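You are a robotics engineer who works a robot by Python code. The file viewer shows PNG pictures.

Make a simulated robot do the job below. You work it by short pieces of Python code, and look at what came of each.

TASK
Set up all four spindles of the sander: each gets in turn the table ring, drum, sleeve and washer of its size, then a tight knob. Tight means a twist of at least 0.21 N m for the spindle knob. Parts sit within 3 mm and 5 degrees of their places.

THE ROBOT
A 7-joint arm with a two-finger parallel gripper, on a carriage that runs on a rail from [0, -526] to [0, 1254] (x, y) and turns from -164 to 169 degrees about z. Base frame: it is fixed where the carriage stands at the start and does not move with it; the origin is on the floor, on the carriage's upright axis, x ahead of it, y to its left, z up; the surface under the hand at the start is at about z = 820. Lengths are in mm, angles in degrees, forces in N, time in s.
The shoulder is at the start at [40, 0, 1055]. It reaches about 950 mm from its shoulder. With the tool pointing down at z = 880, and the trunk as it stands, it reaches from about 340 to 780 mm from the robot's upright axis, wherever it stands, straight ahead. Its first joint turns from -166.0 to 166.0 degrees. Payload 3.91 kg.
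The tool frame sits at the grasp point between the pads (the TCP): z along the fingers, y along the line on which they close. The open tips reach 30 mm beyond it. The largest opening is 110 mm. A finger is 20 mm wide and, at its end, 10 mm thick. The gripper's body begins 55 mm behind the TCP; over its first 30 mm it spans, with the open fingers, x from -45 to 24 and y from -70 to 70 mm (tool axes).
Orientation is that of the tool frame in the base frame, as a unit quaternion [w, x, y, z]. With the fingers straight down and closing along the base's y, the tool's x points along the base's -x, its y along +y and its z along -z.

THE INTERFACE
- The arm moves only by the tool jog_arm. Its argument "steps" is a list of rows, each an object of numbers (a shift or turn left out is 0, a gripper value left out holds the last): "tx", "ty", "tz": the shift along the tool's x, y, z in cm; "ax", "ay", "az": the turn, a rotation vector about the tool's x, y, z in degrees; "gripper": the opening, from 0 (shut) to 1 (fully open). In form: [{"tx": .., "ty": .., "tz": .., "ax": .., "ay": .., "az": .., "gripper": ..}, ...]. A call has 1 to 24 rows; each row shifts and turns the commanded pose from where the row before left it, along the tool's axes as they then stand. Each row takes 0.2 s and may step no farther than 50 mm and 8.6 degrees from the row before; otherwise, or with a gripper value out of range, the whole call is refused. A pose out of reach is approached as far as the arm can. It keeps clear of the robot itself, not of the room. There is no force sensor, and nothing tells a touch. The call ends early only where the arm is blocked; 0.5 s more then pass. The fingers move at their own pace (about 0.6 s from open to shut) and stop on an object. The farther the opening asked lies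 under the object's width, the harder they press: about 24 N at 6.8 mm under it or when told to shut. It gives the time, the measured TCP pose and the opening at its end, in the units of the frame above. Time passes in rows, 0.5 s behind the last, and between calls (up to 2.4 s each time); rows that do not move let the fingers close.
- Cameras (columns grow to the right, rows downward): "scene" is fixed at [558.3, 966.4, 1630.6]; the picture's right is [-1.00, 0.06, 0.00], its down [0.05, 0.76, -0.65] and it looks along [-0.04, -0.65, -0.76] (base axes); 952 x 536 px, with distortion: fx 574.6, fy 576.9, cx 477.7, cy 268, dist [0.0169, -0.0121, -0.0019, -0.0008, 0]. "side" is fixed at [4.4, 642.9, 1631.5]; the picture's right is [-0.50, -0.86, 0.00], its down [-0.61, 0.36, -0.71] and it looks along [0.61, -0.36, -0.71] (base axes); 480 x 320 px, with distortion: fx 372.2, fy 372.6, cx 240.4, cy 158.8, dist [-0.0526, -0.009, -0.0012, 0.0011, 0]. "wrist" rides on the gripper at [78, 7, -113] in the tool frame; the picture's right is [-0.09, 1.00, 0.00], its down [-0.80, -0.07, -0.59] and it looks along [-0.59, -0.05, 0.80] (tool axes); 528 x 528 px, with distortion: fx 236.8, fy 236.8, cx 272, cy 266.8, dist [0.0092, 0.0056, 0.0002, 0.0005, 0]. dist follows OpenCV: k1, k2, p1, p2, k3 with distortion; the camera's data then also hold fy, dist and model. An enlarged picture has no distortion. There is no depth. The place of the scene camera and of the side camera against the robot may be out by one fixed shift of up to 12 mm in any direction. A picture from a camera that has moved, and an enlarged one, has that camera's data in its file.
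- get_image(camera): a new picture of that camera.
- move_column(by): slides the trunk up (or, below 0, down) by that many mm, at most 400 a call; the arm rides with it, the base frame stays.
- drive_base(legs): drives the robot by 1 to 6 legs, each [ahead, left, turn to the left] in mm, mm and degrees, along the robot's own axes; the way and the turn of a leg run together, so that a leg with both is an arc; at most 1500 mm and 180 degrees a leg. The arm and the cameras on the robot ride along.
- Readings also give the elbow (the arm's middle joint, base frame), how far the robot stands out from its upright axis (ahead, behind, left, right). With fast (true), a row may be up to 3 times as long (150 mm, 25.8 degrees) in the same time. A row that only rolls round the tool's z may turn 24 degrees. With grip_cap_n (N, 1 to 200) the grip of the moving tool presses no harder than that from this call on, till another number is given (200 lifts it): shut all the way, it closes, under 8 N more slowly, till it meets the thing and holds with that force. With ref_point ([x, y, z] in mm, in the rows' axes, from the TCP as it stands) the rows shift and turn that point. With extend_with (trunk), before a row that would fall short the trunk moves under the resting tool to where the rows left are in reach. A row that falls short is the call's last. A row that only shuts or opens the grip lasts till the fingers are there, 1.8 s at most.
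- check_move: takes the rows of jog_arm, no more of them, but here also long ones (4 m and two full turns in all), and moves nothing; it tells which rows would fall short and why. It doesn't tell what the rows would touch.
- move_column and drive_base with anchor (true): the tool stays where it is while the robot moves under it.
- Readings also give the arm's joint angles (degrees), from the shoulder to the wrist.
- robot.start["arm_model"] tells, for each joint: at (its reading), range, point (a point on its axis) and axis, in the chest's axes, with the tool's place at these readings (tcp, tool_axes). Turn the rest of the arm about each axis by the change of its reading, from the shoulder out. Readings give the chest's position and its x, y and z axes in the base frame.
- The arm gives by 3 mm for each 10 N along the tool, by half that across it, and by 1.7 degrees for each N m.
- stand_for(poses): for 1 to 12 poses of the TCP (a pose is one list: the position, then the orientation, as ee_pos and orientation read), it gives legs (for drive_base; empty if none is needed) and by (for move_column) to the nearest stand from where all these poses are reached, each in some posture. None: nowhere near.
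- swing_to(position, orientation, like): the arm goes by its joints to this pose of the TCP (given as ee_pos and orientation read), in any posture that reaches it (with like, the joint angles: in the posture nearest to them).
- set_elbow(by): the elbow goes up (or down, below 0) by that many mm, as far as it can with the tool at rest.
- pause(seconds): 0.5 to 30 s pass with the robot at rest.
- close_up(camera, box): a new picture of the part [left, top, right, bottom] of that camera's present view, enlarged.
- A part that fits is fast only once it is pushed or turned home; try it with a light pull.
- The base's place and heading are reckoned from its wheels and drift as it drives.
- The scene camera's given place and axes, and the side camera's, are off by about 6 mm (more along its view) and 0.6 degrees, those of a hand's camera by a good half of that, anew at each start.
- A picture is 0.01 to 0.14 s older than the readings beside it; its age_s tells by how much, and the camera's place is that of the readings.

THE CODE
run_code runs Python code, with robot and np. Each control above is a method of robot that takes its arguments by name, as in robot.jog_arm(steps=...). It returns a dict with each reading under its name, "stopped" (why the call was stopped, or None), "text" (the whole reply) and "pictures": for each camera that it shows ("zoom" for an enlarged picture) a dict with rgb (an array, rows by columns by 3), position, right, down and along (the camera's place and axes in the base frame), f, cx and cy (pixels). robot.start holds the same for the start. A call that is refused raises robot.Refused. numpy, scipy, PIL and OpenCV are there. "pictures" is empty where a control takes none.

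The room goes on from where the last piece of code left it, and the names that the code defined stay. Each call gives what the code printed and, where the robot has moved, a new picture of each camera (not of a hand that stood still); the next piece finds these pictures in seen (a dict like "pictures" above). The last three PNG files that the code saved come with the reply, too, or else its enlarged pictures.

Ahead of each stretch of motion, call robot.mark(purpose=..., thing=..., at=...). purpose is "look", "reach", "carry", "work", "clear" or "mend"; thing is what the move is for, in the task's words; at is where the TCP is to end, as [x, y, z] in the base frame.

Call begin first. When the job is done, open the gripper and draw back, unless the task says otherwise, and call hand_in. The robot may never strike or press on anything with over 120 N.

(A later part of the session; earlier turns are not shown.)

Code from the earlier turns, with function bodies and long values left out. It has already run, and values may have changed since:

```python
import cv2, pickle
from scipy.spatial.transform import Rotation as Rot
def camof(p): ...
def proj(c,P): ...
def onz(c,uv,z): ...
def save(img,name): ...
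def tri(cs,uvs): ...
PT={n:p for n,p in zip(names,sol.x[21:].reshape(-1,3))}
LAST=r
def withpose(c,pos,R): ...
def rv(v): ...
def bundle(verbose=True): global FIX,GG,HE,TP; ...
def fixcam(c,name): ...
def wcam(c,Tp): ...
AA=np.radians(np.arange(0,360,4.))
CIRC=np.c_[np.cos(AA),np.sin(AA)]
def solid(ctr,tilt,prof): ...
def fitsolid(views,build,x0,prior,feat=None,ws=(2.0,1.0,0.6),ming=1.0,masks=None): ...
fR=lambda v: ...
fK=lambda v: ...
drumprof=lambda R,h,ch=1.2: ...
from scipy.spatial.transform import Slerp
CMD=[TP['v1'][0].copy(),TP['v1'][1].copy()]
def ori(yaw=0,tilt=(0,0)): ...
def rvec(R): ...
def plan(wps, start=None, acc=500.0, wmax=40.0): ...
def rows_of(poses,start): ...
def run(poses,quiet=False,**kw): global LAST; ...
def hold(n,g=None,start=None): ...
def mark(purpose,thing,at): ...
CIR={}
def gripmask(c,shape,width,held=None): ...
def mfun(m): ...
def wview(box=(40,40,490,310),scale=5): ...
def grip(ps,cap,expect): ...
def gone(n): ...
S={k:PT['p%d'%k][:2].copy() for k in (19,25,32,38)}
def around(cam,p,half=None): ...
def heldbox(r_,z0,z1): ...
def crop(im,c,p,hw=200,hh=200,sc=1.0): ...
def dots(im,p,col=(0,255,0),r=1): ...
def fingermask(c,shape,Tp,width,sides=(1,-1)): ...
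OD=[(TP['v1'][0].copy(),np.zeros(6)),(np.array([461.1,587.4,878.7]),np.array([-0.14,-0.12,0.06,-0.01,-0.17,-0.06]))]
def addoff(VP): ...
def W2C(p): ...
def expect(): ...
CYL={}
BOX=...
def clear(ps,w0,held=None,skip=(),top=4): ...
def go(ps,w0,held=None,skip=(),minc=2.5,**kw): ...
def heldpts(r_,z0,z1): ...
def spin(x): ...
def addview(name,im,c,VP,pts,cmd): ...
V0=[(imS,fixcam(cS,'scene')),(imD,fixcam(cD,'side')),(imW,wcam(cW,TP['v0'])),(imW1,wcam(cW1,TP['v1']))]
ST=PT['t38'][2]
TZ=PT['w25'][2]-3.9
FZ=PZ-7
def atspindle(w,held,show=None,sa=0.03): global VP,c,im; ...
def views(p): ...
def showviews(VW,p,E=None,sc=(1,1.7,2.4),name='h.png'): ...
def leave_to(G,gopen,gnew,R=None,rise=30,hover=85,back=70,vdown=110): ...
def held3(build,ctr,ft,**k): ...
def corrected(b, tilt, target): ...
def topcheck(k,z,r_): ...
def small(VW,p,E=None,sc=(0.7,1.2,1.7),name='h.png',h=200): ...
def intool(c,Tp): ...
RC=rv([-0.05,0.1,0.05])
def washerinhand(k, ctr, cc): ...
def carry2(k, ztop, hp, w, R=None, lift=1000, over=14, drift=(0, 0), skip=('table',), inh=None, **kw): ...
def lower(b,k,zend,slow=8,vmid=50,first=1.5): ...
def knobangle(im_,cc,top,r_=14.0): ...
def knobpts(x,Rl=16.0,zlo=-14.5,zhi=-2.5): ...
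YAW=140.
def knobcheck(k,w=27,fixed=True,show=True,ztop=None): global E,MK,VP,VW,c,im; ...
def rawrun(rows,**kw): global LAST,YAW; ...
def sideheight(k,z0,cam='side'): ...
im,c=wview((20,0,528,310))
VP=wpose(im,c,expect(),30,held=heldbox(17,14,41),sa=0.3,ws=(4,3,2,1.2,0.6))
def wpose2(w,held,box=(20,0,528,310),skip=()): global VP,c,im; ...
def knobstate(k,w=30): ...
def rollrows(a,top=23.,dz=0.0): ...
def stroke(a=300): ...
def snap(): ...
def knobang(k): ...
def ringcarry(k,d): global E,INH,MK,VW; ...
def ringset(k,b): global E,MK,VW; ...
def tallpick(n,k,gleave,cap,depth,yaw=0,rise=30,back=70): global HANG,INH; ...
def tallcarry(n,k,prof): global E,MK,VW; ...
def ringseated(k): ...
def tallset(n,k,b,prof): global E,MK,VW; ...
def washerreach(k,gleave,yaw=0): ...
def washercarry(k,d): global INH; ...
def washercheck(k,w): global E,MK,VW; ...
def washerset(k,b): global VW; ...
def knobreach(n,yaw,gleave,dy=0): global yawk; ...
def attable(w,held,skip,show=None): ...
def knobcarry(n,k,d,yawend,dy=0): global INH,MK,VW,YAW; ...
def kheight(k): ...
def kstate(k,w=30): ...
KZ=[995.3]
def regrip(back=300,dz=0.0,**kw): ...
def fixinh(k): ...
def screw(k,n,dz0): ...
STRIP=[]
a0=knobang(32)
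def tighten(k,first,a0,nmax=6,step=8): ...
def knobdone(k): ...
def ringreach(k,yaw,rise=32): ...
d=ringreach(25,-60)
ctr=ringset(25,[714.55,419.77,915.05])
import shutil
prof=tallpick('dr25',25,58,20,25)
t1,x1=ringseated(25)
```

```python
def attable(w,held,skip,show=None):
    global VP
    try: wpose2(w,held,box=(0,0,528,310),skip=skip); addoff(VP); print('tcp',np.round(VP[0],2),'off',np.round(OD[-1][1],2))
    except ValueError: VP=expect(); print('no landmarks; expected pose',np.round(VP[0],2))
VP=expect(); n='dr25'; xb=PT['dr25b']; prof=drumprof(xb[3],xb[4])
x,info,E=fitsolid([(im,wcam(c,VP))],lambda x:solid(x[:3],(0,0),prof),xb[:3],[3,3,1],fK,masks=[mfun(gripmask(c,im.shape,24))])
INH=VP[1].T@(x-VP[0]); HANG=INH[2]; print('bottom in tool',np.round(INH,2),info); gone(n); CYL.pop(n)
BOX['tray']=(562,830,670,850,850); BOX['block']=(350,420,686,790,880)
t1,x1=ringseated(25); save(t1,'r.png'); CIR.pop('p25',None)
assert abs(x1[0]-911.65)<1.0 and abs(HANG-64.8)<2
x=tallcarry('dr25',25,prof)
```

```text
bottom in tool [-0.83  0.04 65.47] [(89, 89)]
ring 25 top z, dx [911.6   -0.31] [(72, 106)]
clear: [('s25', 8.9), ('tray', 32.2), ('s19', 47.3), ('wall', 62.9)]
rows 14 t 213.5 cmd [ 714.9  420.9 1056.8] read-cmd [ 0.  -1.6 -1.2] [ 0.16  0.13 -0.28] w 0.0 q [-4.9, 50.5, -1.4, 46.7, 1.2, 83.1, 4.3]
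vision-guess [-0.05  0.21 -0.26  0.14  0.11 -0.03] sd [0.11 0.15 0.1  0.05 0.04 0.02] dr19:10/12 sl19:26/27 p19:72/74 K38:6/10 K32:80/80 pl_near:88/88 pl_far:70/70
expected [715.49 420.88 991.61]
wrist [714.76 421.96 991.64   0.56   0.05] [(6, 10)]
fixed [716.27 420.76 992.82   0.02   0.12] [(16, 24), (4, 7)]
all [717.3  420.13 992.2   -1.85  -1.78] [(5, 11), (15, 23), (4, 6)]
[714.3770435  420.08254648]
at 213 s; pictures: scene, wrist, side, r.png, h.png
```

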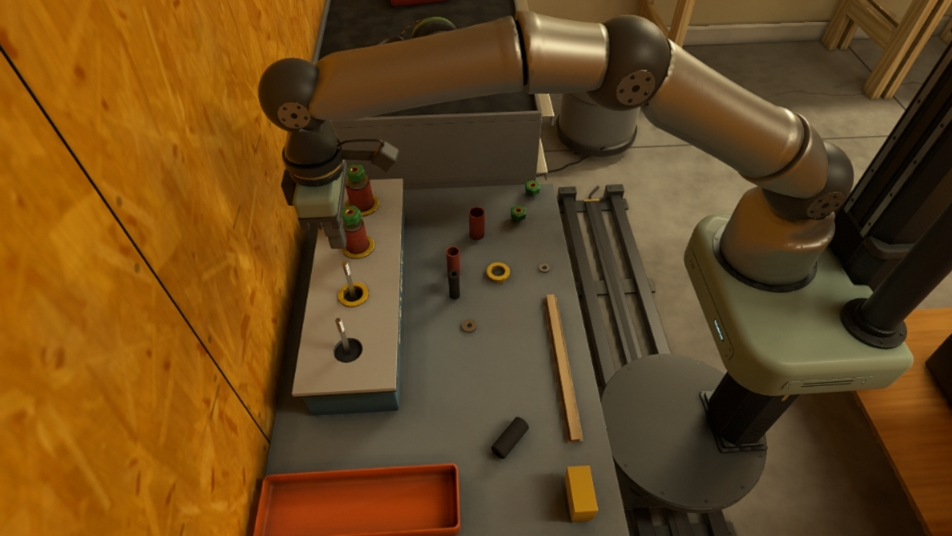

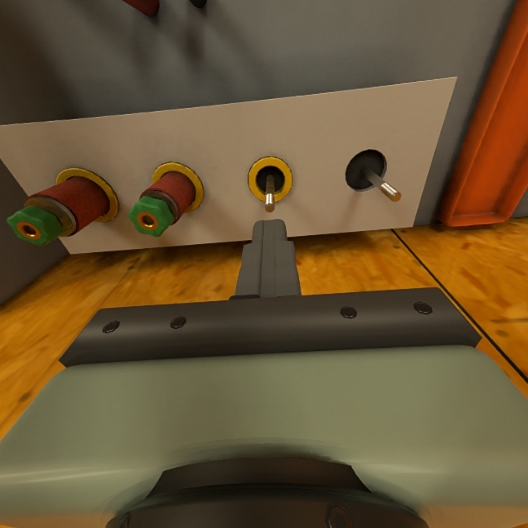

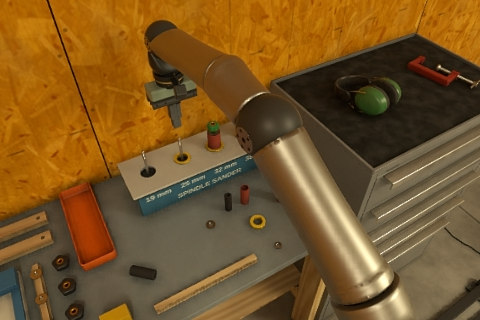

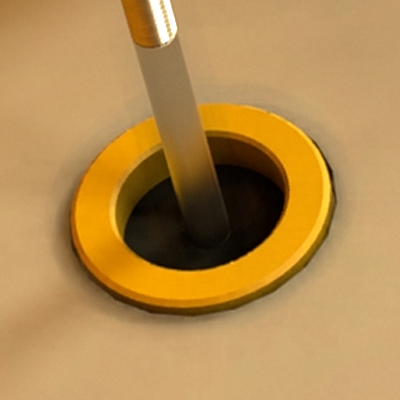

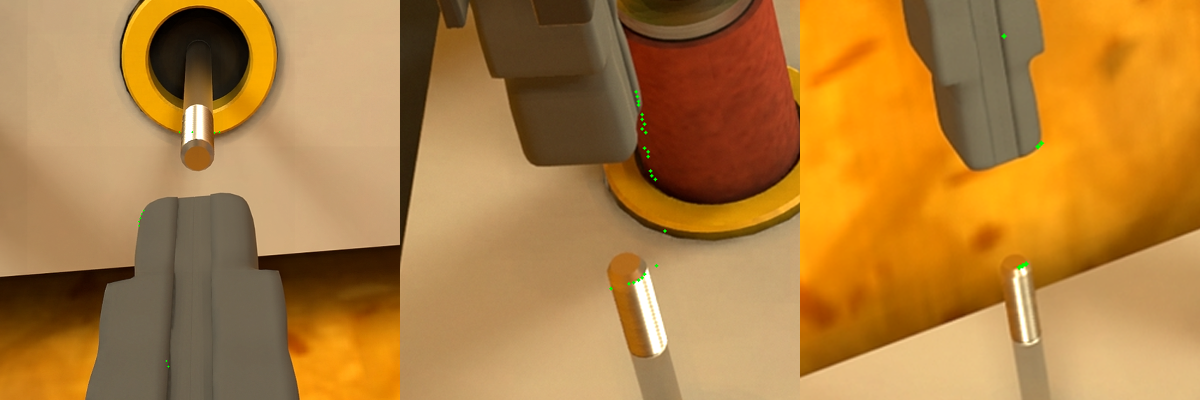

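```python
OD.pop()
cs0=fixcam(camof(robot.start['pictures']['scene']),'scene'); cd0=fixcam(camof(robot.start['pictures']['side']),'side')
e1=onz(cs0,[(520,424)],TZ+12.4)[0]; e2=onz(cs0,[(500,451)],TZ+12.4)[0]; mid=(e1+e2)/2; az0=np.degrees(np.arctan2(*(e2-e1)[1::-1])); print(e1,e2,az0)
def lying(x):
    a=np.array([np.cos(np.radians(x[2])),np.sin(np.radians(x[2])),0]); b=np.cross([0,0,1],a); cz=np.array([x[0],x[1],TZ+12.4])
    return np.vstack([cz+a*(z-29.75)+r_*(np.outer(CIRC[:,0],b)+np.outer(CIRC[:,1],[0,0,1])) for r_,z in prof])
VL=[around('scene',mid),around('side',mid)]
x,info,E=fitsolid(VL,lying,[mid[0],mid[1],az0],[5,5,10],fK,ws=(5,3,1.5,0.7)); print(np.round(x,2),info); LY=x
save(np.hstack([crop(dots(ii,e[0]),cc,[x[0],x[1],TZ+12],220,220,s_) for (ii,cc),e,s_ in zip(VL,E,(1.3,2.2))]),'h.png')
print(LAST['text'])
```

```text
[471.49473598 612.15642481 832.76438599] [503.93813159 650.51546755 832.76438599] 49.77605303431638
[487.93 631.65  48.19] [(87, 160), (100, 160)]
t: 213.5
ee_pos: [714.9, 419.3, 1055.6]
orientation: [-0.002, 0.002, 1.0, 0.001]
gripper_width: 0.0
joint angles: [-4.9, 50.5, -1.4, 46.7, 1.2, 83.1, 4.3]
elbow: [356.2, 392.8, 1265.7]
joints allow a turn about the tool's z of: [180.0, -190.0]
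trunk travel left (down, up): [-500.0, 90.0]
robot x, y, heading: [0.4, 367.5, 0.9]
stands out: [762.0, 209.0, 1101.0, 1101.0]
chest position: [-0.0, 363.6, 1054.6]
chest axes: [[1.0, 0.0063, 0.0001], [-0.0063, 1.0, 0.0], [-0.0001, 0.0, 1.0]]
at 213 s; pictures: h.png
```

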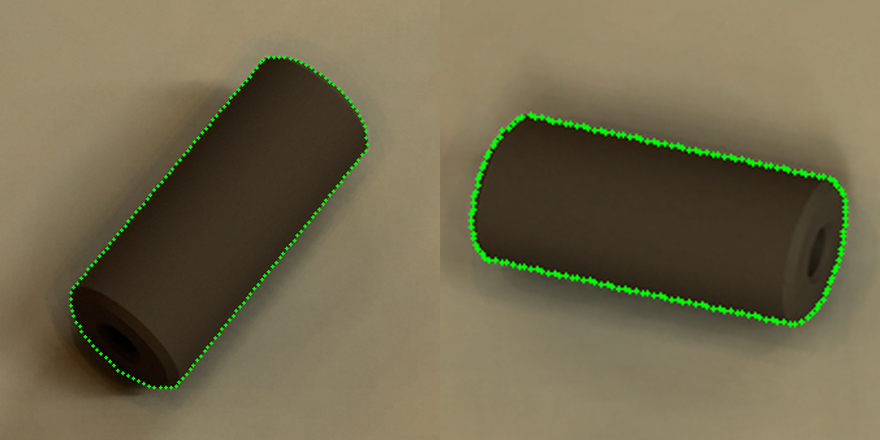

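```python
def lying(x):
    a=np.array([np.cos(np.radians(x[2])),np.sin(np.radians(x[2])),0]); b=np.cross([0,0,1],a); cz=np.array([x[0],x[1],x[3]])
    return np.vstack([cz+a*(z-29.75)+r_*(np.outer(CIRC[:,0],b)+np.outer(CIRC[:,1],[0,0,1])) for r_,z in prof])
VL=[around('scene',mid),around('side',mid)]
x,info,E=fitsolid(VL,lying,[*LY[:3],TZ+12.4],[5,5,10,3],fK,ws=(1.5,0.7)); print(np.round(x,2),info); LY=x
Zv=np.array([0,0,1.])
def frame(xv,zv): return np.c_[xv,np.cross(zv,xv),zv]
def pickplace(sgn,th,haz):
    t=np.radians(th); a=sgn*np.array([np.cos(np.radians(LY[2])),np.sin(np.radians(LY[2])),0]); h=np.array([np.cos(np.radians(haz)),np.sin(np.radians(haz)),0])
    Rp=frame(np.cos(t)*a+np.sin(t)*Zv,np.sin(t)*a-np.cos(t)*Zv); Rq=frame(-np.sin(t)*h-np.cos(t)*Zv,np.cos(t)*h-np.sin(t)*Zv)
    htip=1.8+10*np.sin(t); s_=(12.4-htip)/np.cos(t)           # the axis crosses the pad's centre line this far behind the tip
    cpt=np.r_[LY[:2],TZ+12.4]-a*(30-17)                          # crossing point, 17 mm from the gripped end
    G=cpt-Rp[:,2]*(30-s_); inh=Rp.T@(np.r_[LY[:2],TZ+12.4]+a*29.75-G)
    return G,Rp,inh,Rq
def longrows(seq,start):
    return rows_of([(p,R,None) for p,R in seq],start)
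AM=robot.start['arm_model']
for sgn in (-1,1):
  for th in (30,35,45):
    G,Rp,inh,Rq=pickplace(sgn,th,5); H=np.r_[S[25],ST+4.5]-Rq@inh; F=np.r_[S[25],FZ]-Rq@inh
    Rm=Slerp([0,1],Rot.from_matrix([Rp,Rq]))(0.5).as_matrix()
    seq=[(G+[0,0,110]-Rp[:,2]*20,Rp),(G,Rp),(G+[0,0,130],Rp),((G+H)/2+[-40,0,110],Rm),(H+[0,0,15],Rq),(F,Rq)]
    print(sgn,th,np.round(G,1),np.round(inh,1),'turn',round(np.linalg.norm(rvec(Rp.T@CMD[1]))),round(np.linalg.norm(rvec(Rp.T@Rq))),robot.check_move(steps=longrows(seq,CMD))['text'])
save(np.zeros((8,8,3)),'h.png')
```

```text
[487.94 631.65  47.93 832.71] [(109, 160), (119, 160)]
-1 30 [504.5 650.  853.1] [37.  -0.  44.9] turn 56 98 every row is in reach
-1 35 [505.9 651.5 852.5] [35.  -0.  48.6] turn 59 98 every row is in reach
-1 45 [508.5 654.4 850.4] [30.2 -0.  55.2] turn 65 98 every row is in reach
1 30 [471.3 613.3 853.1] [37.  -0.  44.9] turn 134 150 every row is in reach
1 35 [470.  611.8 852.5] [35.  -0.  48.6] turn 134 150 every row is in reach
1 45 [467.4 608.9 850.4] [30.2 -0.  55.2] turn 136 150 every row is in reach
at 213 s; pictures: scene, wrist, side, h.png
```

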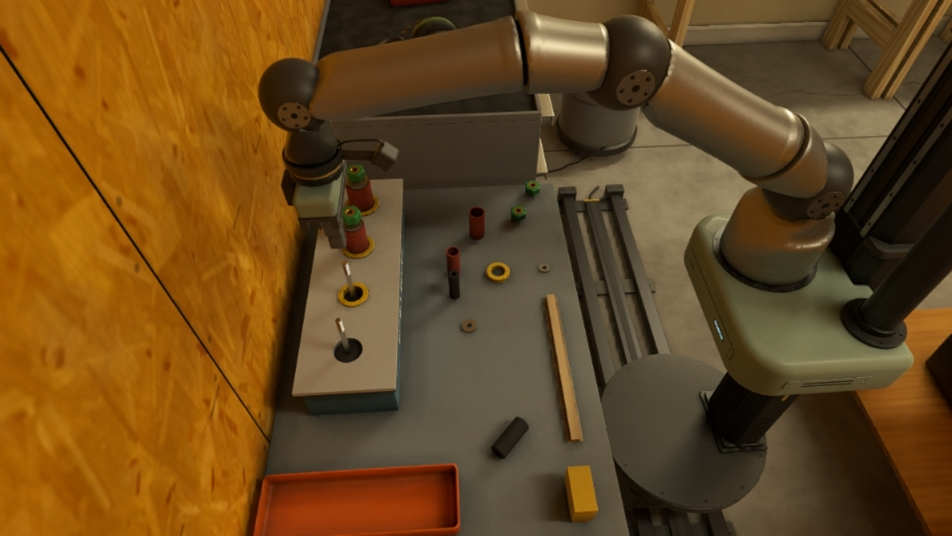

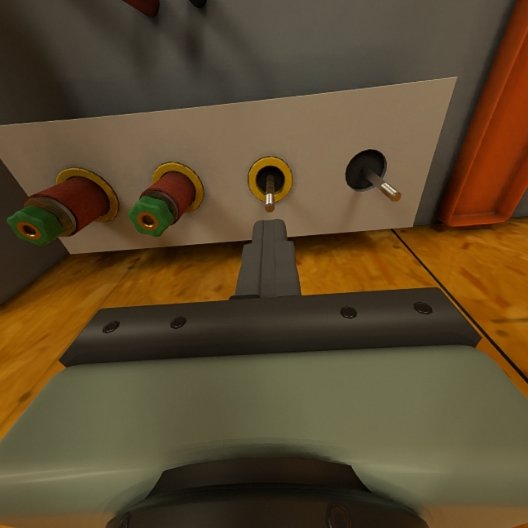

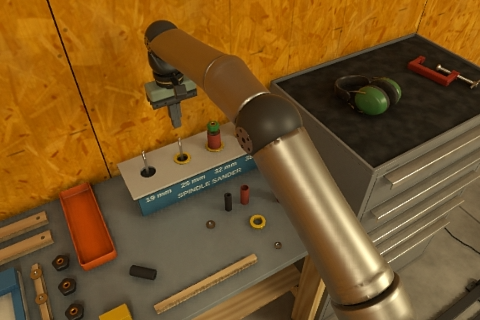

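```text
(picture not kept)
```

```python
tc=tri([V0[0][1],V0[1][1]],[(995,1826),(82,853)]); print('tray corner',tc)
BOX['tray']=(tc[0]-4,830,tc[1]-4,800,tc[2]+2)
G,Rp,inh,Rq=pickplace(-1,45,20); Gc=W2C(G); Rpc=RC@Rp
CYL['D32']=(*S[32],18.1,967.3)
hp=[inh+np.array([0.7071,0,0.7071])*(-s_)+12.4*(np.cos(a)*np.array([0,1,0])+np.sin(a)*np.array([0.7071,0,-0.7071])) for s_ in np.linspace(0,59.5,7) for a in AA[::6]]
for hz in (10,20,30):
    _,_,_,Rq_=pickplace(-1,45,hz); F=np.r_[S[25],FZ]-Rq_@inh; keep=(CMD[0].copy(),CMD[1].copy()); CMD[0]=F+[0,0,90]
    print(hz,end=' '); clear([(F,Rq_,None)],40,skip=('table','s25'),top=5); CMD[0]=keep[0]
ps=plan([dict(p=CMD[0]+[-60,30,5],g=42,r=40),dict(p=Gc+[10,10,115],R=Rpc,r=50),dict(p=Gc+[0,0,22],v=140,r=8),dict(p=Gc+[0,0,2],v=50)],wmax=40)
print(len(ps),robot.check_move(steps=rows_of(ps,CMD))['text'])
assert clear(ps,42,skip=('table',),top=5)>5
mark('mend','25 mm drum',Gc); r=run(ps)
im,c=wview((0,0,528,310)); VP=expect()
x,info,E=fitsolid([(im,wcam(c,VP))],lying,LY,[5,5,10,3],fK,ws=(4,2,1,0.6),masks=[mfun(gripmask(c,im.shape,42))]); print('drum seen',np.round(x,2),'diff',np.round(x-LY,2),info)
save(crop(dots(im,E[0][0]),wcam(c,VP),[*LY[:2],833],260,260,0.6),'h.png')
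```

```text
tray corner [566.76962979 671.5749866  846.16495771]
10 clear: [('sander', 25.0), ('K32', 42.1), ('D32', 44.9), ('s32', 54.2), ('s19', 64.7)]
20 clear: [('sander', 25.0), ('K32', 30.9), ('D32', 40.6), ('s32', 43.2), ('s19', 64.9)]
30 clear: [('K32', 18.6), ('sander', 24.9), ('D32', 28.0), ('s32', 31.0), ('s19', 65.8)]
18 every row is in reach
clear: [('tray', 13.3), ('s25', 42.7), ('block', 56.4), ('strip', 62.1), ('wall', 65.8)]
rows 18 t 217.3 cmd [509.3 655.3 851.9] read-cmd [ 0.3 -1.5 -1.3] [-0.03 -0.09 -0.05] w 42.5 q [-32.0, 68.9, 6.0, 53.7, -13.8, 102.2, -8.4]
drum seen [487.78 631.39  47.63 832.57] diff [-0.16 -0.26 -0.3  -0.14] [(150, 160)]
at 217 s; pictures: scene, wrist, side, h.png
```

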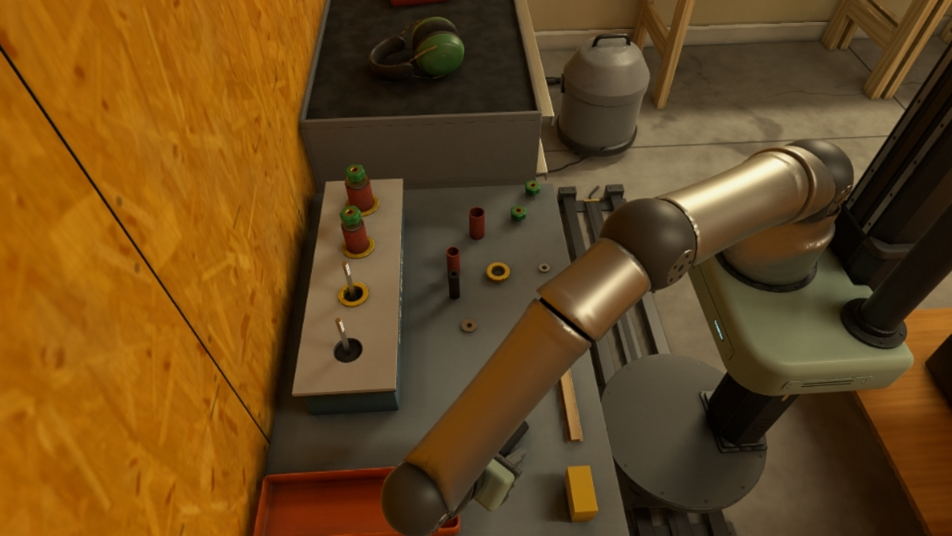

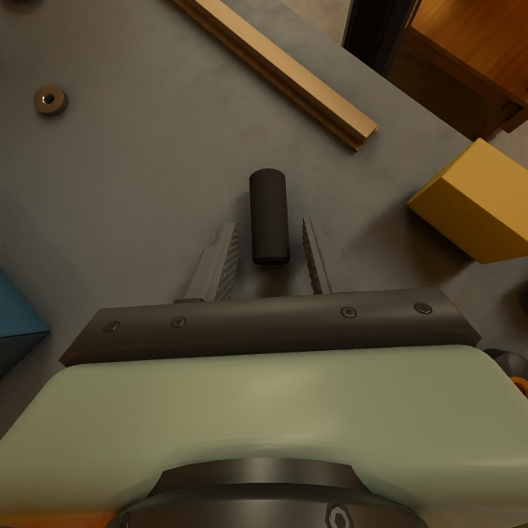

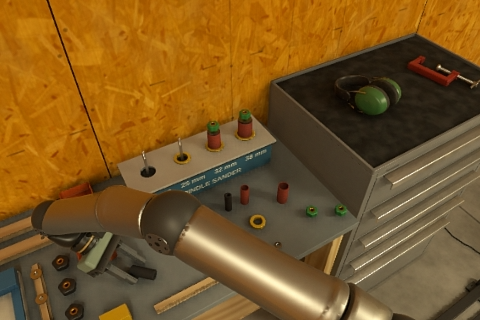

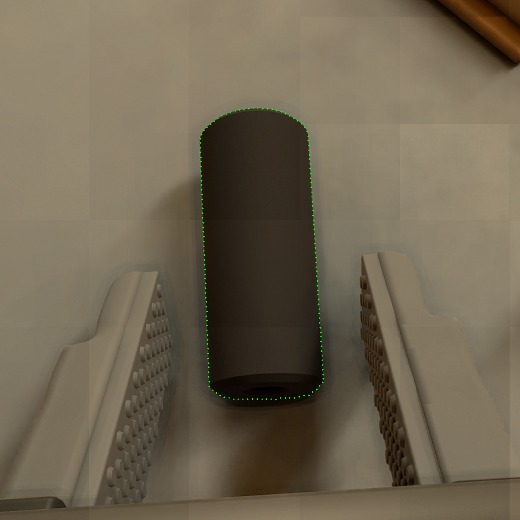

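```python
r=grip(plan([dict(p=CMD[0]+[-0.1,-0.2,-2.2],v=15)]),200,24.8)
def drumintool():
    global im,c
    im,c=wview((150,100,390,310)); ct=withpose(c,HE[0],HE[1])
    def build(x):
        R=rv([0,45+x[3],0])@rv([x[4],0,0])     # columns: the drum's axes in the tool; its z points to the free end
        return x[:3]+np.vstack([np.c_[CIRC*r_,np.full(len(CIRC),-z)] for r_,z in prof])@R.T
    x,info,E=fitsolid([(im,ct)],build,[*inh,0,0],[3,3,3,3,3],fK,ws=(3,1.5,0.7),masks=[mfun(gripmask(c,im.shape,23.5))]); print('free end in tool, pitch, roll',np.round(x,2),info); return x,E
x0,_=drumintool()
r=run(plan([dict(p=CMD[0]+[0,0,60],v=90)]))
x1,E=drumintool(); save(cv2.resize(dots(im,E[0][0]),None,fx=0.4,fy=0.4,interpolation=cv2.INTER_AREA),'h.png')
```

```text
rows 3 t 218.6 cmd [509.2 655.1 849.7] read-cmd [ 0.7 -1.9 -1.9] [ 0.03 -0.23 -0.07] w 23.9 q [-32.0, 69.2, 6.0, 53.6, -13.8, 102.0, -8.3]
free end in tool, pitch, roll [31.78  0.25 52.07 -0.33  0.02] [(77, 100)]
rows 5 t 220.0 cmd [509.2 655.1 909.7] read-cmd [ 0.4 -1.6  0.8] [ 0.03 -0.23 -0.07] w 23.9 q [-31.9, 63.5, 6.1, 54.9, -13.6, 106.3, -9.1]
free end in tool, pitch, roll [31.01  0.1  55.39 -1.16 -0.06] [(103, 103)]
at 220 s; pictures: scene, wrist, side, h.png
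```

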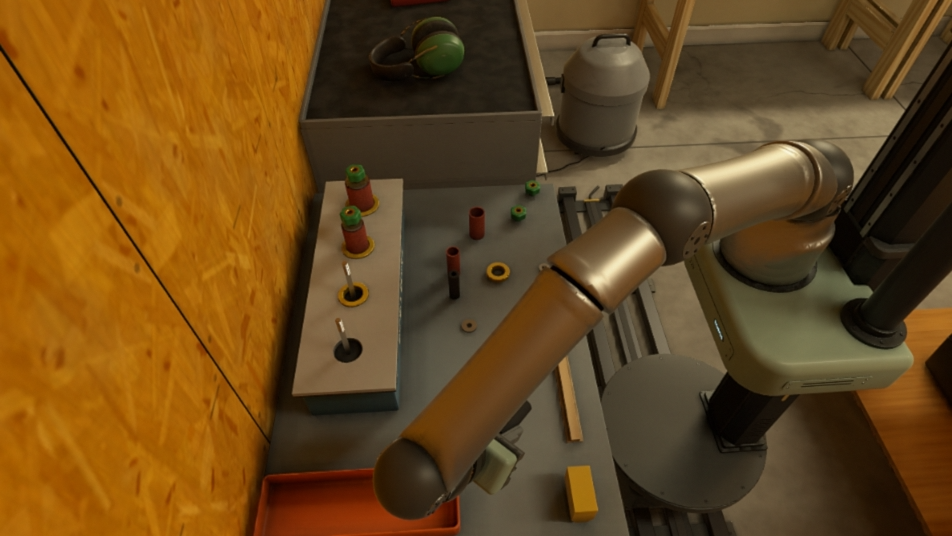

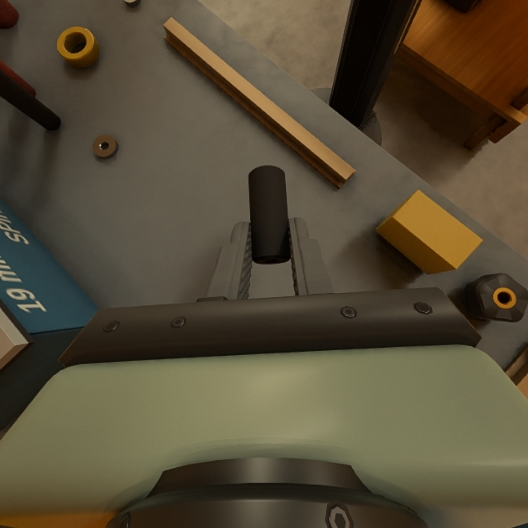

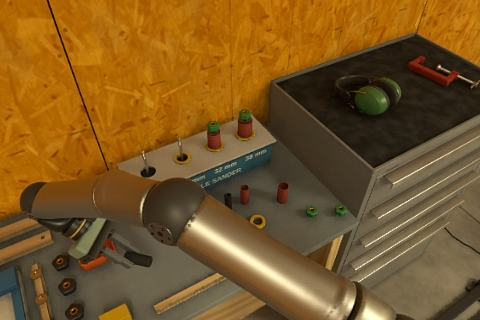

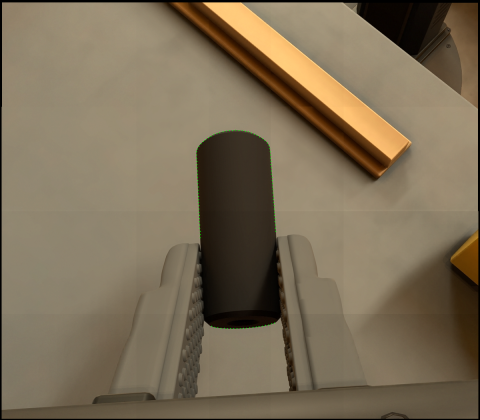

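```python
INH=x1[:3].copy(); Rqc=RC@Rq@rv([0,-x1[3]*0.7,0])
H=W2C(np.r_[S[25],ST+8]-Rqc@INH); sl=Slerp([0,1],Rot.from_matrix([CMD[1],Rqc])); Ru=lambda u:sl(u).as_matrix()
ps=plan([dict(p=CMD[0]+[0,-15,70],R=Ru(0.1),r=40),dict(p=[575,520,1075],R=Ru(0.6),r=50),dict(p=H+[-35,15,25],R=Rqc,r=25),dict(p=H+[0,0,16],r=10),dict(p=H,v=50)],wmax=32,acc=350)
print(len(ps),robot.check_move(steps=rows_of(ps[:24],CMD))['text'])
mark('mend','25 mm drum',np.r_[S[25],FZ]-Rq@INH)
r=go(ps,25,hp,skip=('table',))
assert r['gripper_width']>20
x2,E=drumintool()
wpose2(24,[p_*1.0 for p_ in np.array(hp)],box=(0,0,528,310)); print(np.round(VP[0]-CMD[0],2),np.round(rvec(VP[1]@CMD[1].T),2))
ctr=VP[0]+VP[1]@x2[:3]; ax=VP[1]@rv([0,45+x2[3],0])@rv([x2[4],0,0])@Zv; print('bottom',np.round(ctr,2),'axis',np.round(ax,4))
VW=views(ctr+[0,0,10]); MK=[fingermask(cc,ii.shape,VP,24) for ii,cc in VW]
x,E=held3(lambda x:solid(x[:3],x[3:5],prof),ctr,fK); print(S[25]); small(VW,ctr+[0,0,15],E,sc=(0.7,1.2,1.7))
```

```text
22 every row is in reach
clear: [('s25', 11.9), ('tray', 64.0), ('block', 67.3), ('K32', 72.0)]
rows 22 t 224.7 cmd [ 700.4  415.2 1056.2] read-cmd [ 0.7 -1.7 -2.1] [-0.27  0.28 -0.14] w 23.9 q [14.6, 28.6, 19.2, 96.9, 19.3, 15.1, -37.5]
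free end in tool, pitch, roll [30.99  0.02 55.42 -0.99 -0.03] [(104, 104)]
vision-guess [-0.11 -0.04 -0.05 -0.1   0.22  0.02] sd [0.21 0.18 0.11 0.04 0.04 0.06] p19:70/75 K32:80/80 pl_far:69/69 pl_19:92/95
[-0.94 -0.72  0.83] [-0.16  0.31  0.12]
bottom [714.41 419.94 995.52] axis [-0.0044 -0.0021 -1.    ]
wrist [714.45 419.96 995.53  -0.02   0.05] [(104, 104)]
fixed [714.22 420.33 995.71   0.24   0.8 ] [(79, 81), (59, 62)]
all [714.43 420.08 995.46   0.01   0.67] [(104, 104), (79, 85), (49, 63)]
[714.3770435  420.08254648]
at 225 s; pictures: scene, wrist, side, h.png
```

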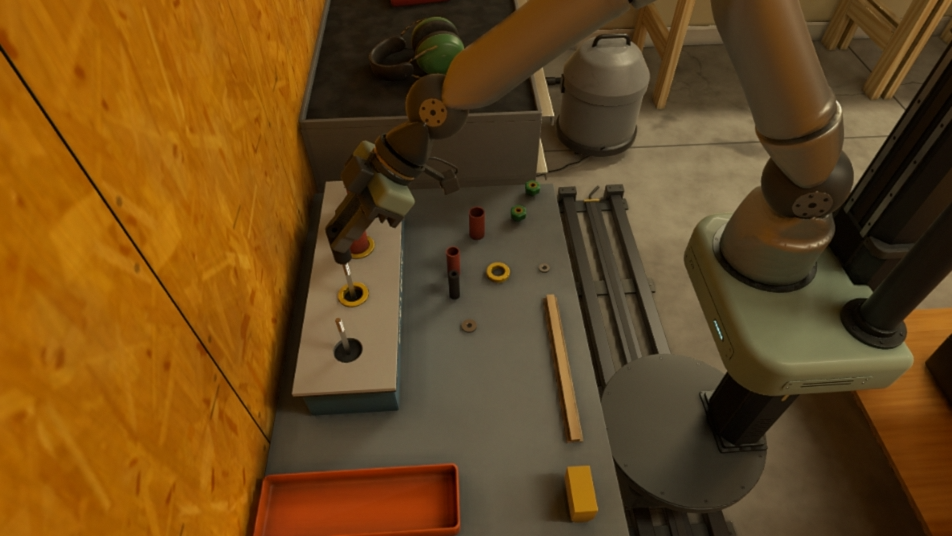

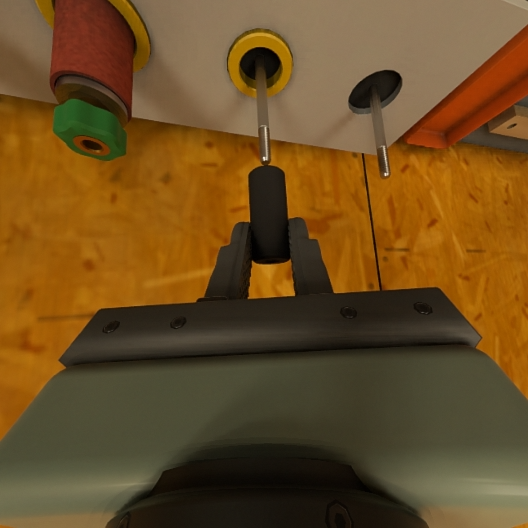

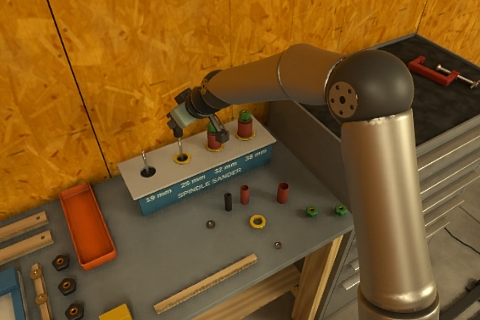

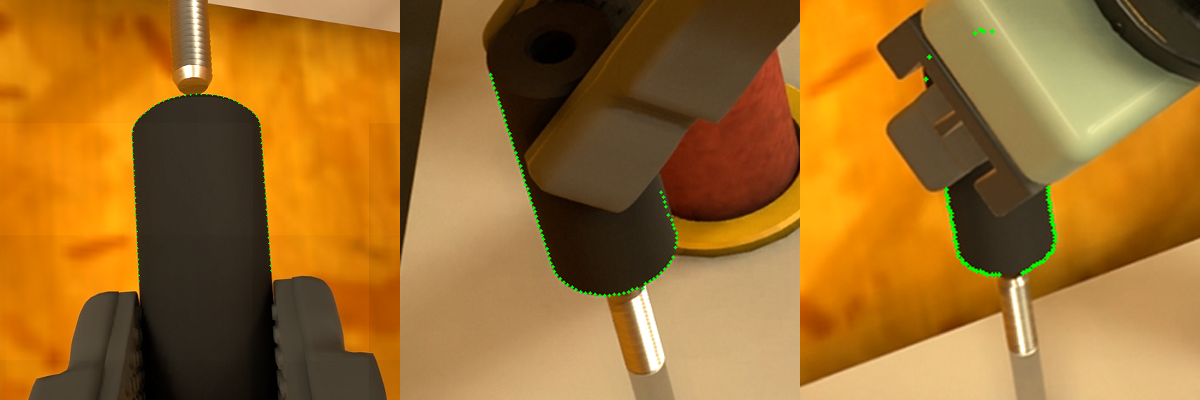

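```python
p1,R1=corrected([714.42,420.05,995.5],(0.05,0.4),[*S[25],990.5])
r=run(plan([dict(p=p1,R=R1,v=15,r=1),dict(p=p1-[0,0,10],v=18,r=2),dict(p=p1-[0,0,45],v=35)]))
def slanted():
    global VW,MK,E
    x2,E=drumintool(); wpose2(24,np.array(hp),box=(0,0,528,310)); ctr=VP[0]+VP[1]@x2[:3]; print('bottom',np.round(ctr,2),'off',np.round(VP[0]-CMD[0],2))
    VW=views(ctr+[0,0,35]); small(VW,ctr+[0,0,35],None,sc=(0.6,1.2,1.7)); return ctr,x2
ctr,x2=slanted()
assert abs(ctr[2]-945.5)<2.5 and np.abs(ctr[:2]-S[25]).max()<1.5
p0=CMD[0].copy(); drop=ctr[2]-(FZ-1.2); dxy=np.r_[(S[25]-ctr[:2])*0.7,0]
r=run(plan([dict(p=p0+dxy-[0,0,drop-8],v=30,r=2),dict(p=p0+dxy-[0,0,drop],v=18)]))
ctr,x2=slanted()
```

```text
rows 10 t 227.1 cmd [ 699.9  415.3 1006.1] read-cmd [ 0.2 -1.2  0.1] [-0.35  0.18 -0.24] w 23.9 q [17.7, 33.1, 23.3, 100.0, 19.5, 7.6, -40.7]
free end in tool, pitch, roll [30.97  0.03 55.44 -1.09 -0.04] [(104, 104)]
vision-guess [ 0.03 -0.37  0.04 -0.19 -0.    0.05] sd [0.14 0.26 0.08 0.04 0.04 0.06] p19:60/71 K32:66/71 pl_near:37/37 pl_far:58/58 pl_19:84/87
bottom [713.45 419.67 945.98] off [-2.19 -0.93  1.21]
rows 9 t 229.4 cmd [700.6 415.6 962. ] read-cmd [-1.3 -2.8  2.5] [-0.05 -0.28 -0.14] w 23.9 q [20.2, 37.9, 26.7, 101.5, 18.3, 1.8, -42.5]
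free end in tool, pitch, roll [31.67  0.12 56.19 18.23 -1.65] [(48, 65)]
vision-guess [-0.1  -0.36  0.11 -0.12 -0.03  0.02] sd [0.2  0.4  0.19 0.04 0.06 0.06] p19:72/74 pl_near:54/54 pl_far:51/51 pl_19:80/80
bottom [713.57 419.18 902.89] off [-2.8  -1.92  3.19]
at 229 s; pictures: scene, wrist, side, h.png
```

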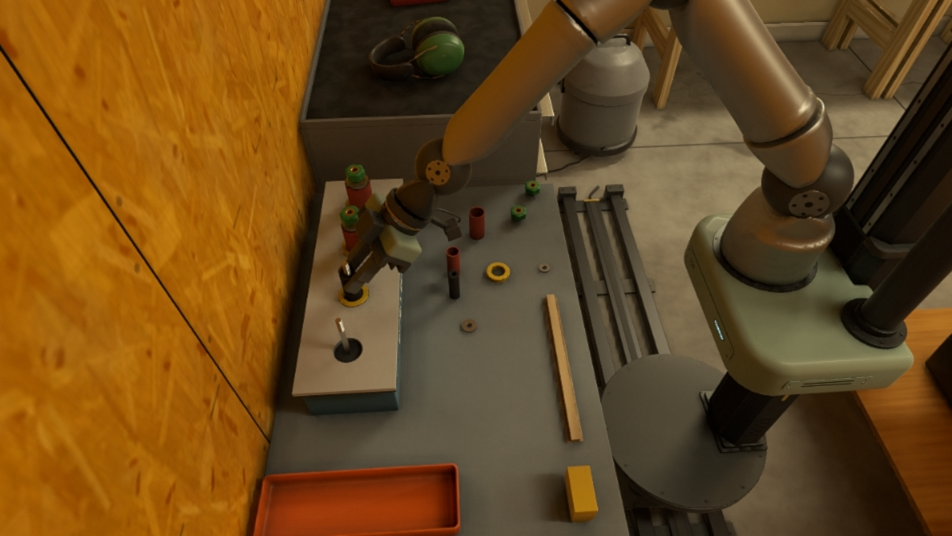

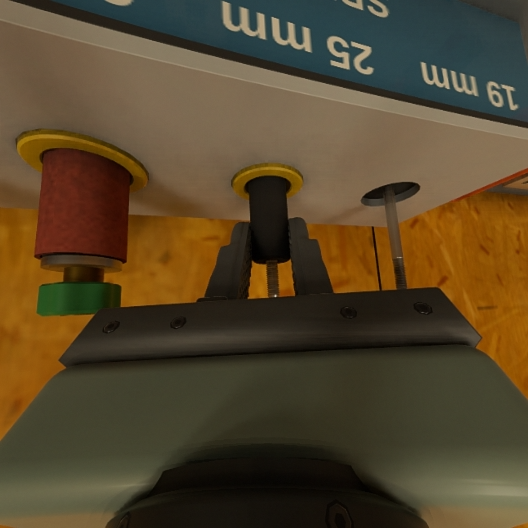

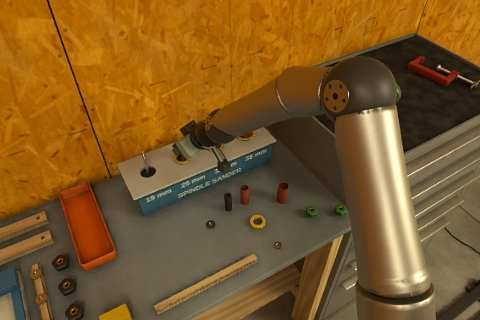

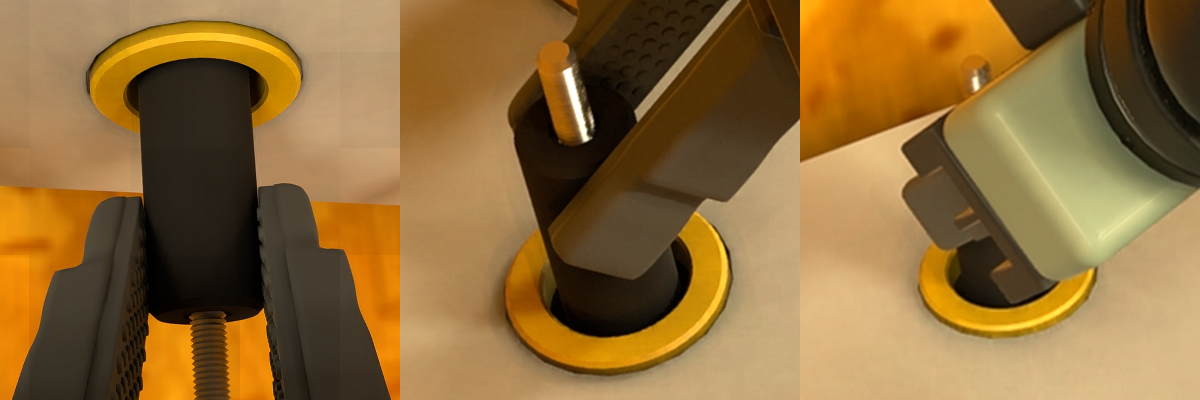

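```python
CYL['D25']=(*S[25],12.4,963.2)
mark('clear','25 mm drum',CMD[0]-CMD[1][:,2]*50)
R=RC@ori(0); G=W2C([*PT['sl25b'][:2],TZ+59-22+30]); p0=CMD[0].copy(); sl=Slerp([0,1],Rot.from_matrix([CMD[1],R]))
ps=hold(2,40)+plan([dict(p=p0-CMD[1][:,2]*55,v=110,r=20),dict(p=[600,340,1005],R=sl(0.6).as_matrix(),r=40),dict(p=G+[0,0,85],g=44,R=R,r=45),dict(p=G,v=110)],wmax=38)
print(robot.check_move(steps=rows_of(ps,CMD))['text'],len(ps))
assert clear(ps[1:],40,skip=('table',))>2.5
mark('reach','25 mm sleeve',G)
grip(ps,16,29.2); attable(28,heldbox(15.6,6,70),('sl25',))
xb=PT['sl25b']; prof=[(xb[3],0),(xb[3],xb[4])]
x,info,E=fitsolid([(im,wcam(c,VP))],lambda x:solid(x[:3],(0,0),prof),xb[:3],[3,3,0.1],fR,masks=[mfun(gripmask(c,im.shape,28))])
INH=VP[1].T@(x-VP[0]); HANG=INH[2]; print('bottom in tool',np.round(INH,2),info); gone('sl25'); CYL.pop('sl25')
def drumtop(k):
    out=[]
    for cam in ('scene','side'):
        ii,cc=around(cam,[*S[k],955]); v=proj(cc,[*S[k],935])[0,1]
        x,info,E=fitsolid([(ii,cc)],lambda x:solid([S[k][0]+x[1],S[k][1],x[0]-59.5],(0,0),drumprof(k/2-0.1,59.5)),[963,0],[3,0.5],fK,masks=[lambda p:p[:,1]<v]); out.append((cam,np.round(x,2).tolist(),info))
        break
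    print('drum top',out); return x[0]
z=drumtop(25); assert abs(z-963)<1.5
x=tallcarry('sl25',25,prof)
```

```text
every row is in reach 17
clear: [('D25', 7.3), ('sl25', 7.4), ('s25', 15.7), ('sander', 23.2)]
rows 19 t 234.3 cmd [512.3 220.2 887.2] read-cmd [-0.7 -1.3 -0.2] [ 0.16 -0.21 -0.28] w 28.5 q [11.5, 33.6, -7.7, 108.3, 7.0, 38.4, -22.8]
vision-guess [ 0.1   0.07  0.1   0.06 -0.06 -0.01] sd [0.08 0.08 0.16 0.05 0.06 0.02] r19:72/78 dr19:78/79 sl19:48/48 w25:23/23 kB:10/22 kD:80/80
tcp [511.06 219.53 888.04] off [-1.2  -0.66  0.88  0.11 -0.06 -0.29]
bottom in tool [ 0.13 -0.38 67.14] [(89, 94)]
drum top [('scene', [963.2, -0.1], [(72, 73)])]
clear: [('D25', 5.7), ('s25', 10.2), ('K32', 43.1), ('D32', 53.1)]
rows 14 t 237.6 cmd [ 715.9  421.4 1035.6] read-cmd [ 0.7 -1.9 -2.7] [-0.06  0.13 -0.28] w 28.5 q [-6.4, 50.7, -4.9, 49.7, 3.9, 79.9, 3.2]
vision-guess [ 0.02  0.11  0.02  0.15 -0.02 -0.01] sd [0.1  0.12 0.07 0.03 0.04 0.02] sl19:15/16 p19:51/73 K32:80/80 pl_near:84/84 pl_far:68/68 pl_38:15/15 pl_19:100/100
expected [715.27 420.61 969.45]
wrist [715.36 420.66 968.28  -0.22   1.05] [(96, 96)]
fixed [715.51 420.61 968.09  -0.07  -0.02] [(62, 77), (42, 86)]
all [715.34 420.66 968.24  -0.08   1.09] [(96, 96), (65, 79), (59, 75)]
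[714.3770435  420.08254648]
at 238 s; pictures: scene, wrist, side, h.png
```

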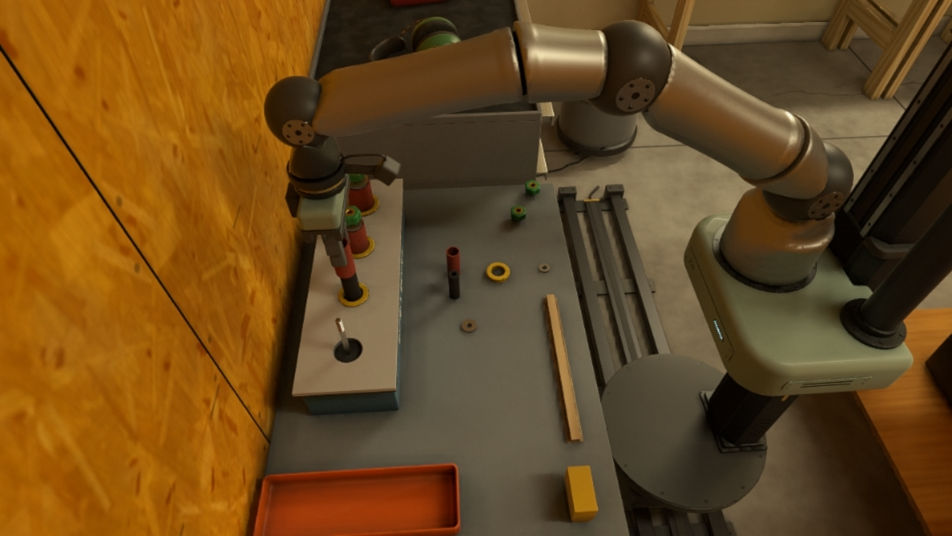

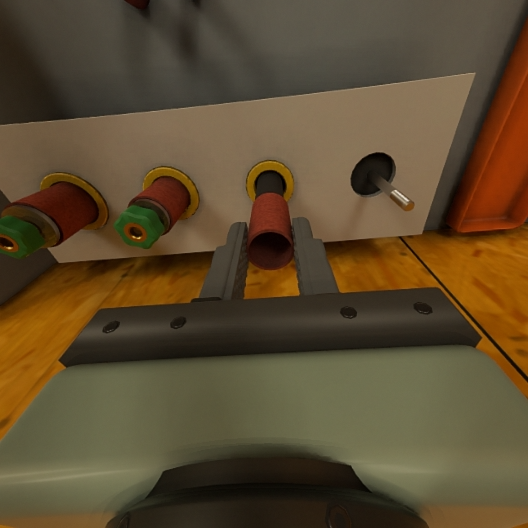

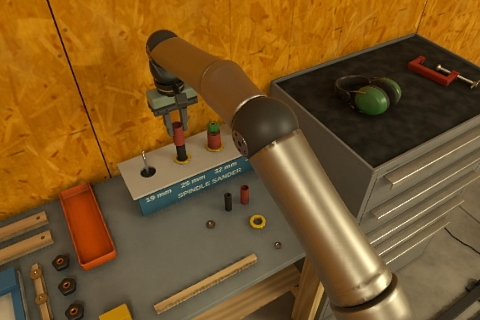

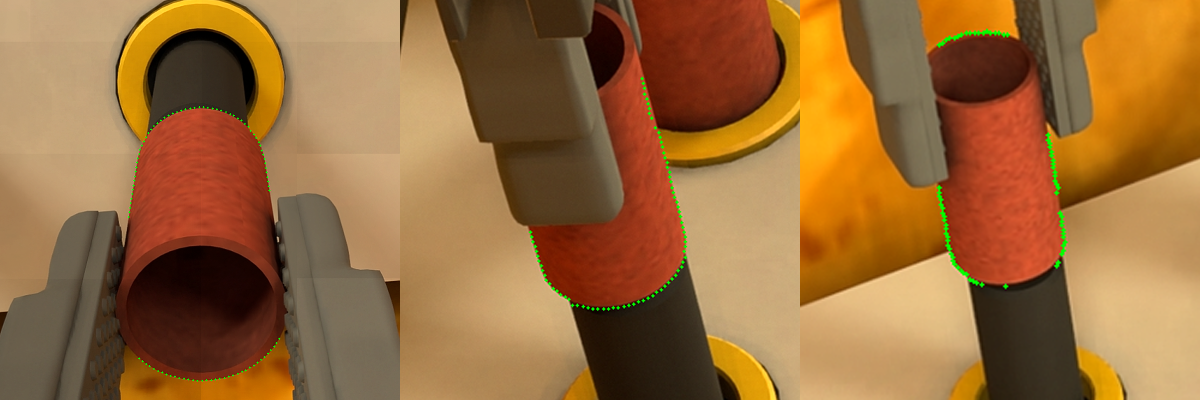

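```python
assert tallset('sl25',25,[715.45,420.63,968.9],prof)
mark('clear','25 mm sleeve',CMD[0]+[0,0,30])
d=washerreach(25,43)
assert np.abs(d).max()<3.5
f,x=washercarry(25,d)
```

```text
correct [-1.07 -0.55  0.  ] drop 67.58
rows 11 t 240.0 cmd [714.8 420.9 968. ] read-cmd [-1.4 -2.4  1. ] [-0.06  0.01 -0.28] w 28.5 q [-6.5, 52.5, -4.7, 56.6, 4.0, 71.1, 2.9]
vision-guess [-0.05  0.16  0.04  0.13  0.02 -0.02] sd [0.08 0.13 0.07 0.04 0.05 0.04] p19:67/73 K32:77/77 pl_near:66/69 pl_far:60/61 pl_19:70/71
bottom [713.33 419.64 903.9 ] off [-1.24 -1.01  3.04] top rim [([-1.03, -0.18], np.float64(29.19), 97), ([-1.31, -0.48], np.float64(29.76), 48), ([-1.48, 0.12], np.float64(29.32), 93)]
clear: [('w25', 6.1), ('D25', 6.8), ('s25', 17.4), ('dr19', 24.1)]
rows 14 t 243.4 cmd [537.3 428.3 851.8] read-cmd [ 1.  -1.3 -0.3] [-0.06  0.01 -0.28] w 38.3 q [-10.6, 38.3, -4.9, 107.0, 5.4, 34.9, 2.9]
vision-guess [ 0.09 -0.   -0.05  0.01 -0.02 -0.02] sd [0.11 0.08 0.18 0.07 0.07 0.05] r19:76/79 dr19:27/27 sl19:43/43 w25:80/80
tcp [536.82 427.12 852.62] off [-0.47 -1.15  0.86  0.04 -0.13 -0.25]
washer [-0.02  0.02  0.  ] 25.0 120 to go [-0.39  2.22 -2.1 ]
rows 3 t 244.9 cmd [536.9 429.4 849.7] read-cmd [ 0.1 -2.8  1.6] [ 0.16 -0.21 -0.39] w 24.2 q [-10.8, 38.4, -5.0, 107.2, 5.4, 34.6, 3.1]
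vision-guess [ 0.12 -0.04 -0.18  0.03 -0.05 -0.03] sd [0.16 0.13 0.27 0.07 0.07 0.07] r19:76/79 dr19:38/38 sl19:41/41
tcp [536.02 428.32 851.27] off [-0.88 -1.06  1.61  0.07 -0.17 -0.26]
washer top centre in tool [-0.56 -0.07 27.  ] 25.01 104
clear: [('s25', 5.6), ('dr19', 28.0), ('D25', 29.3), ('sl19', 56.6)]
rows 12 t 247.7 cmd [ 714.6  420.8 1022. ] read-cmd [-0.7 -1.7 -0.4] [ 0.16  0.01 -0.16] w 24.2 q [-6.7, 50.7, -5.6, 51.7, 4.5, 78.0, 2.8]
vision-guess [-0.12  0.08  0.01  0.13  0.14 -0.01] sd [0.09 0.11 0.07 0.03 0.04 0.02] sl19:9/14 p19:48/70 K32:80/80 pl_near:81/81 pl_far:63/73 pl_38:12/13 pl_19:100/100
expected top [714.08 419.85 996.39] wrist [714.06 419.86 996.39] 24.88 112
wrist [714.05 419.86 996.33  -0.12   0.15] [(103, 104)]
fixed [714.05 419.9  996.09  -0.46   0.11] [(26, 30), (80, 80)]
all [714.22 419.86 995.95  -0.28  -0.03] [(102, 103), (25, 30), (80, 80)]
[714.3770435  420.08254648]
at 248 s; pictures: scene, wrist, side, s.png, h.png
```

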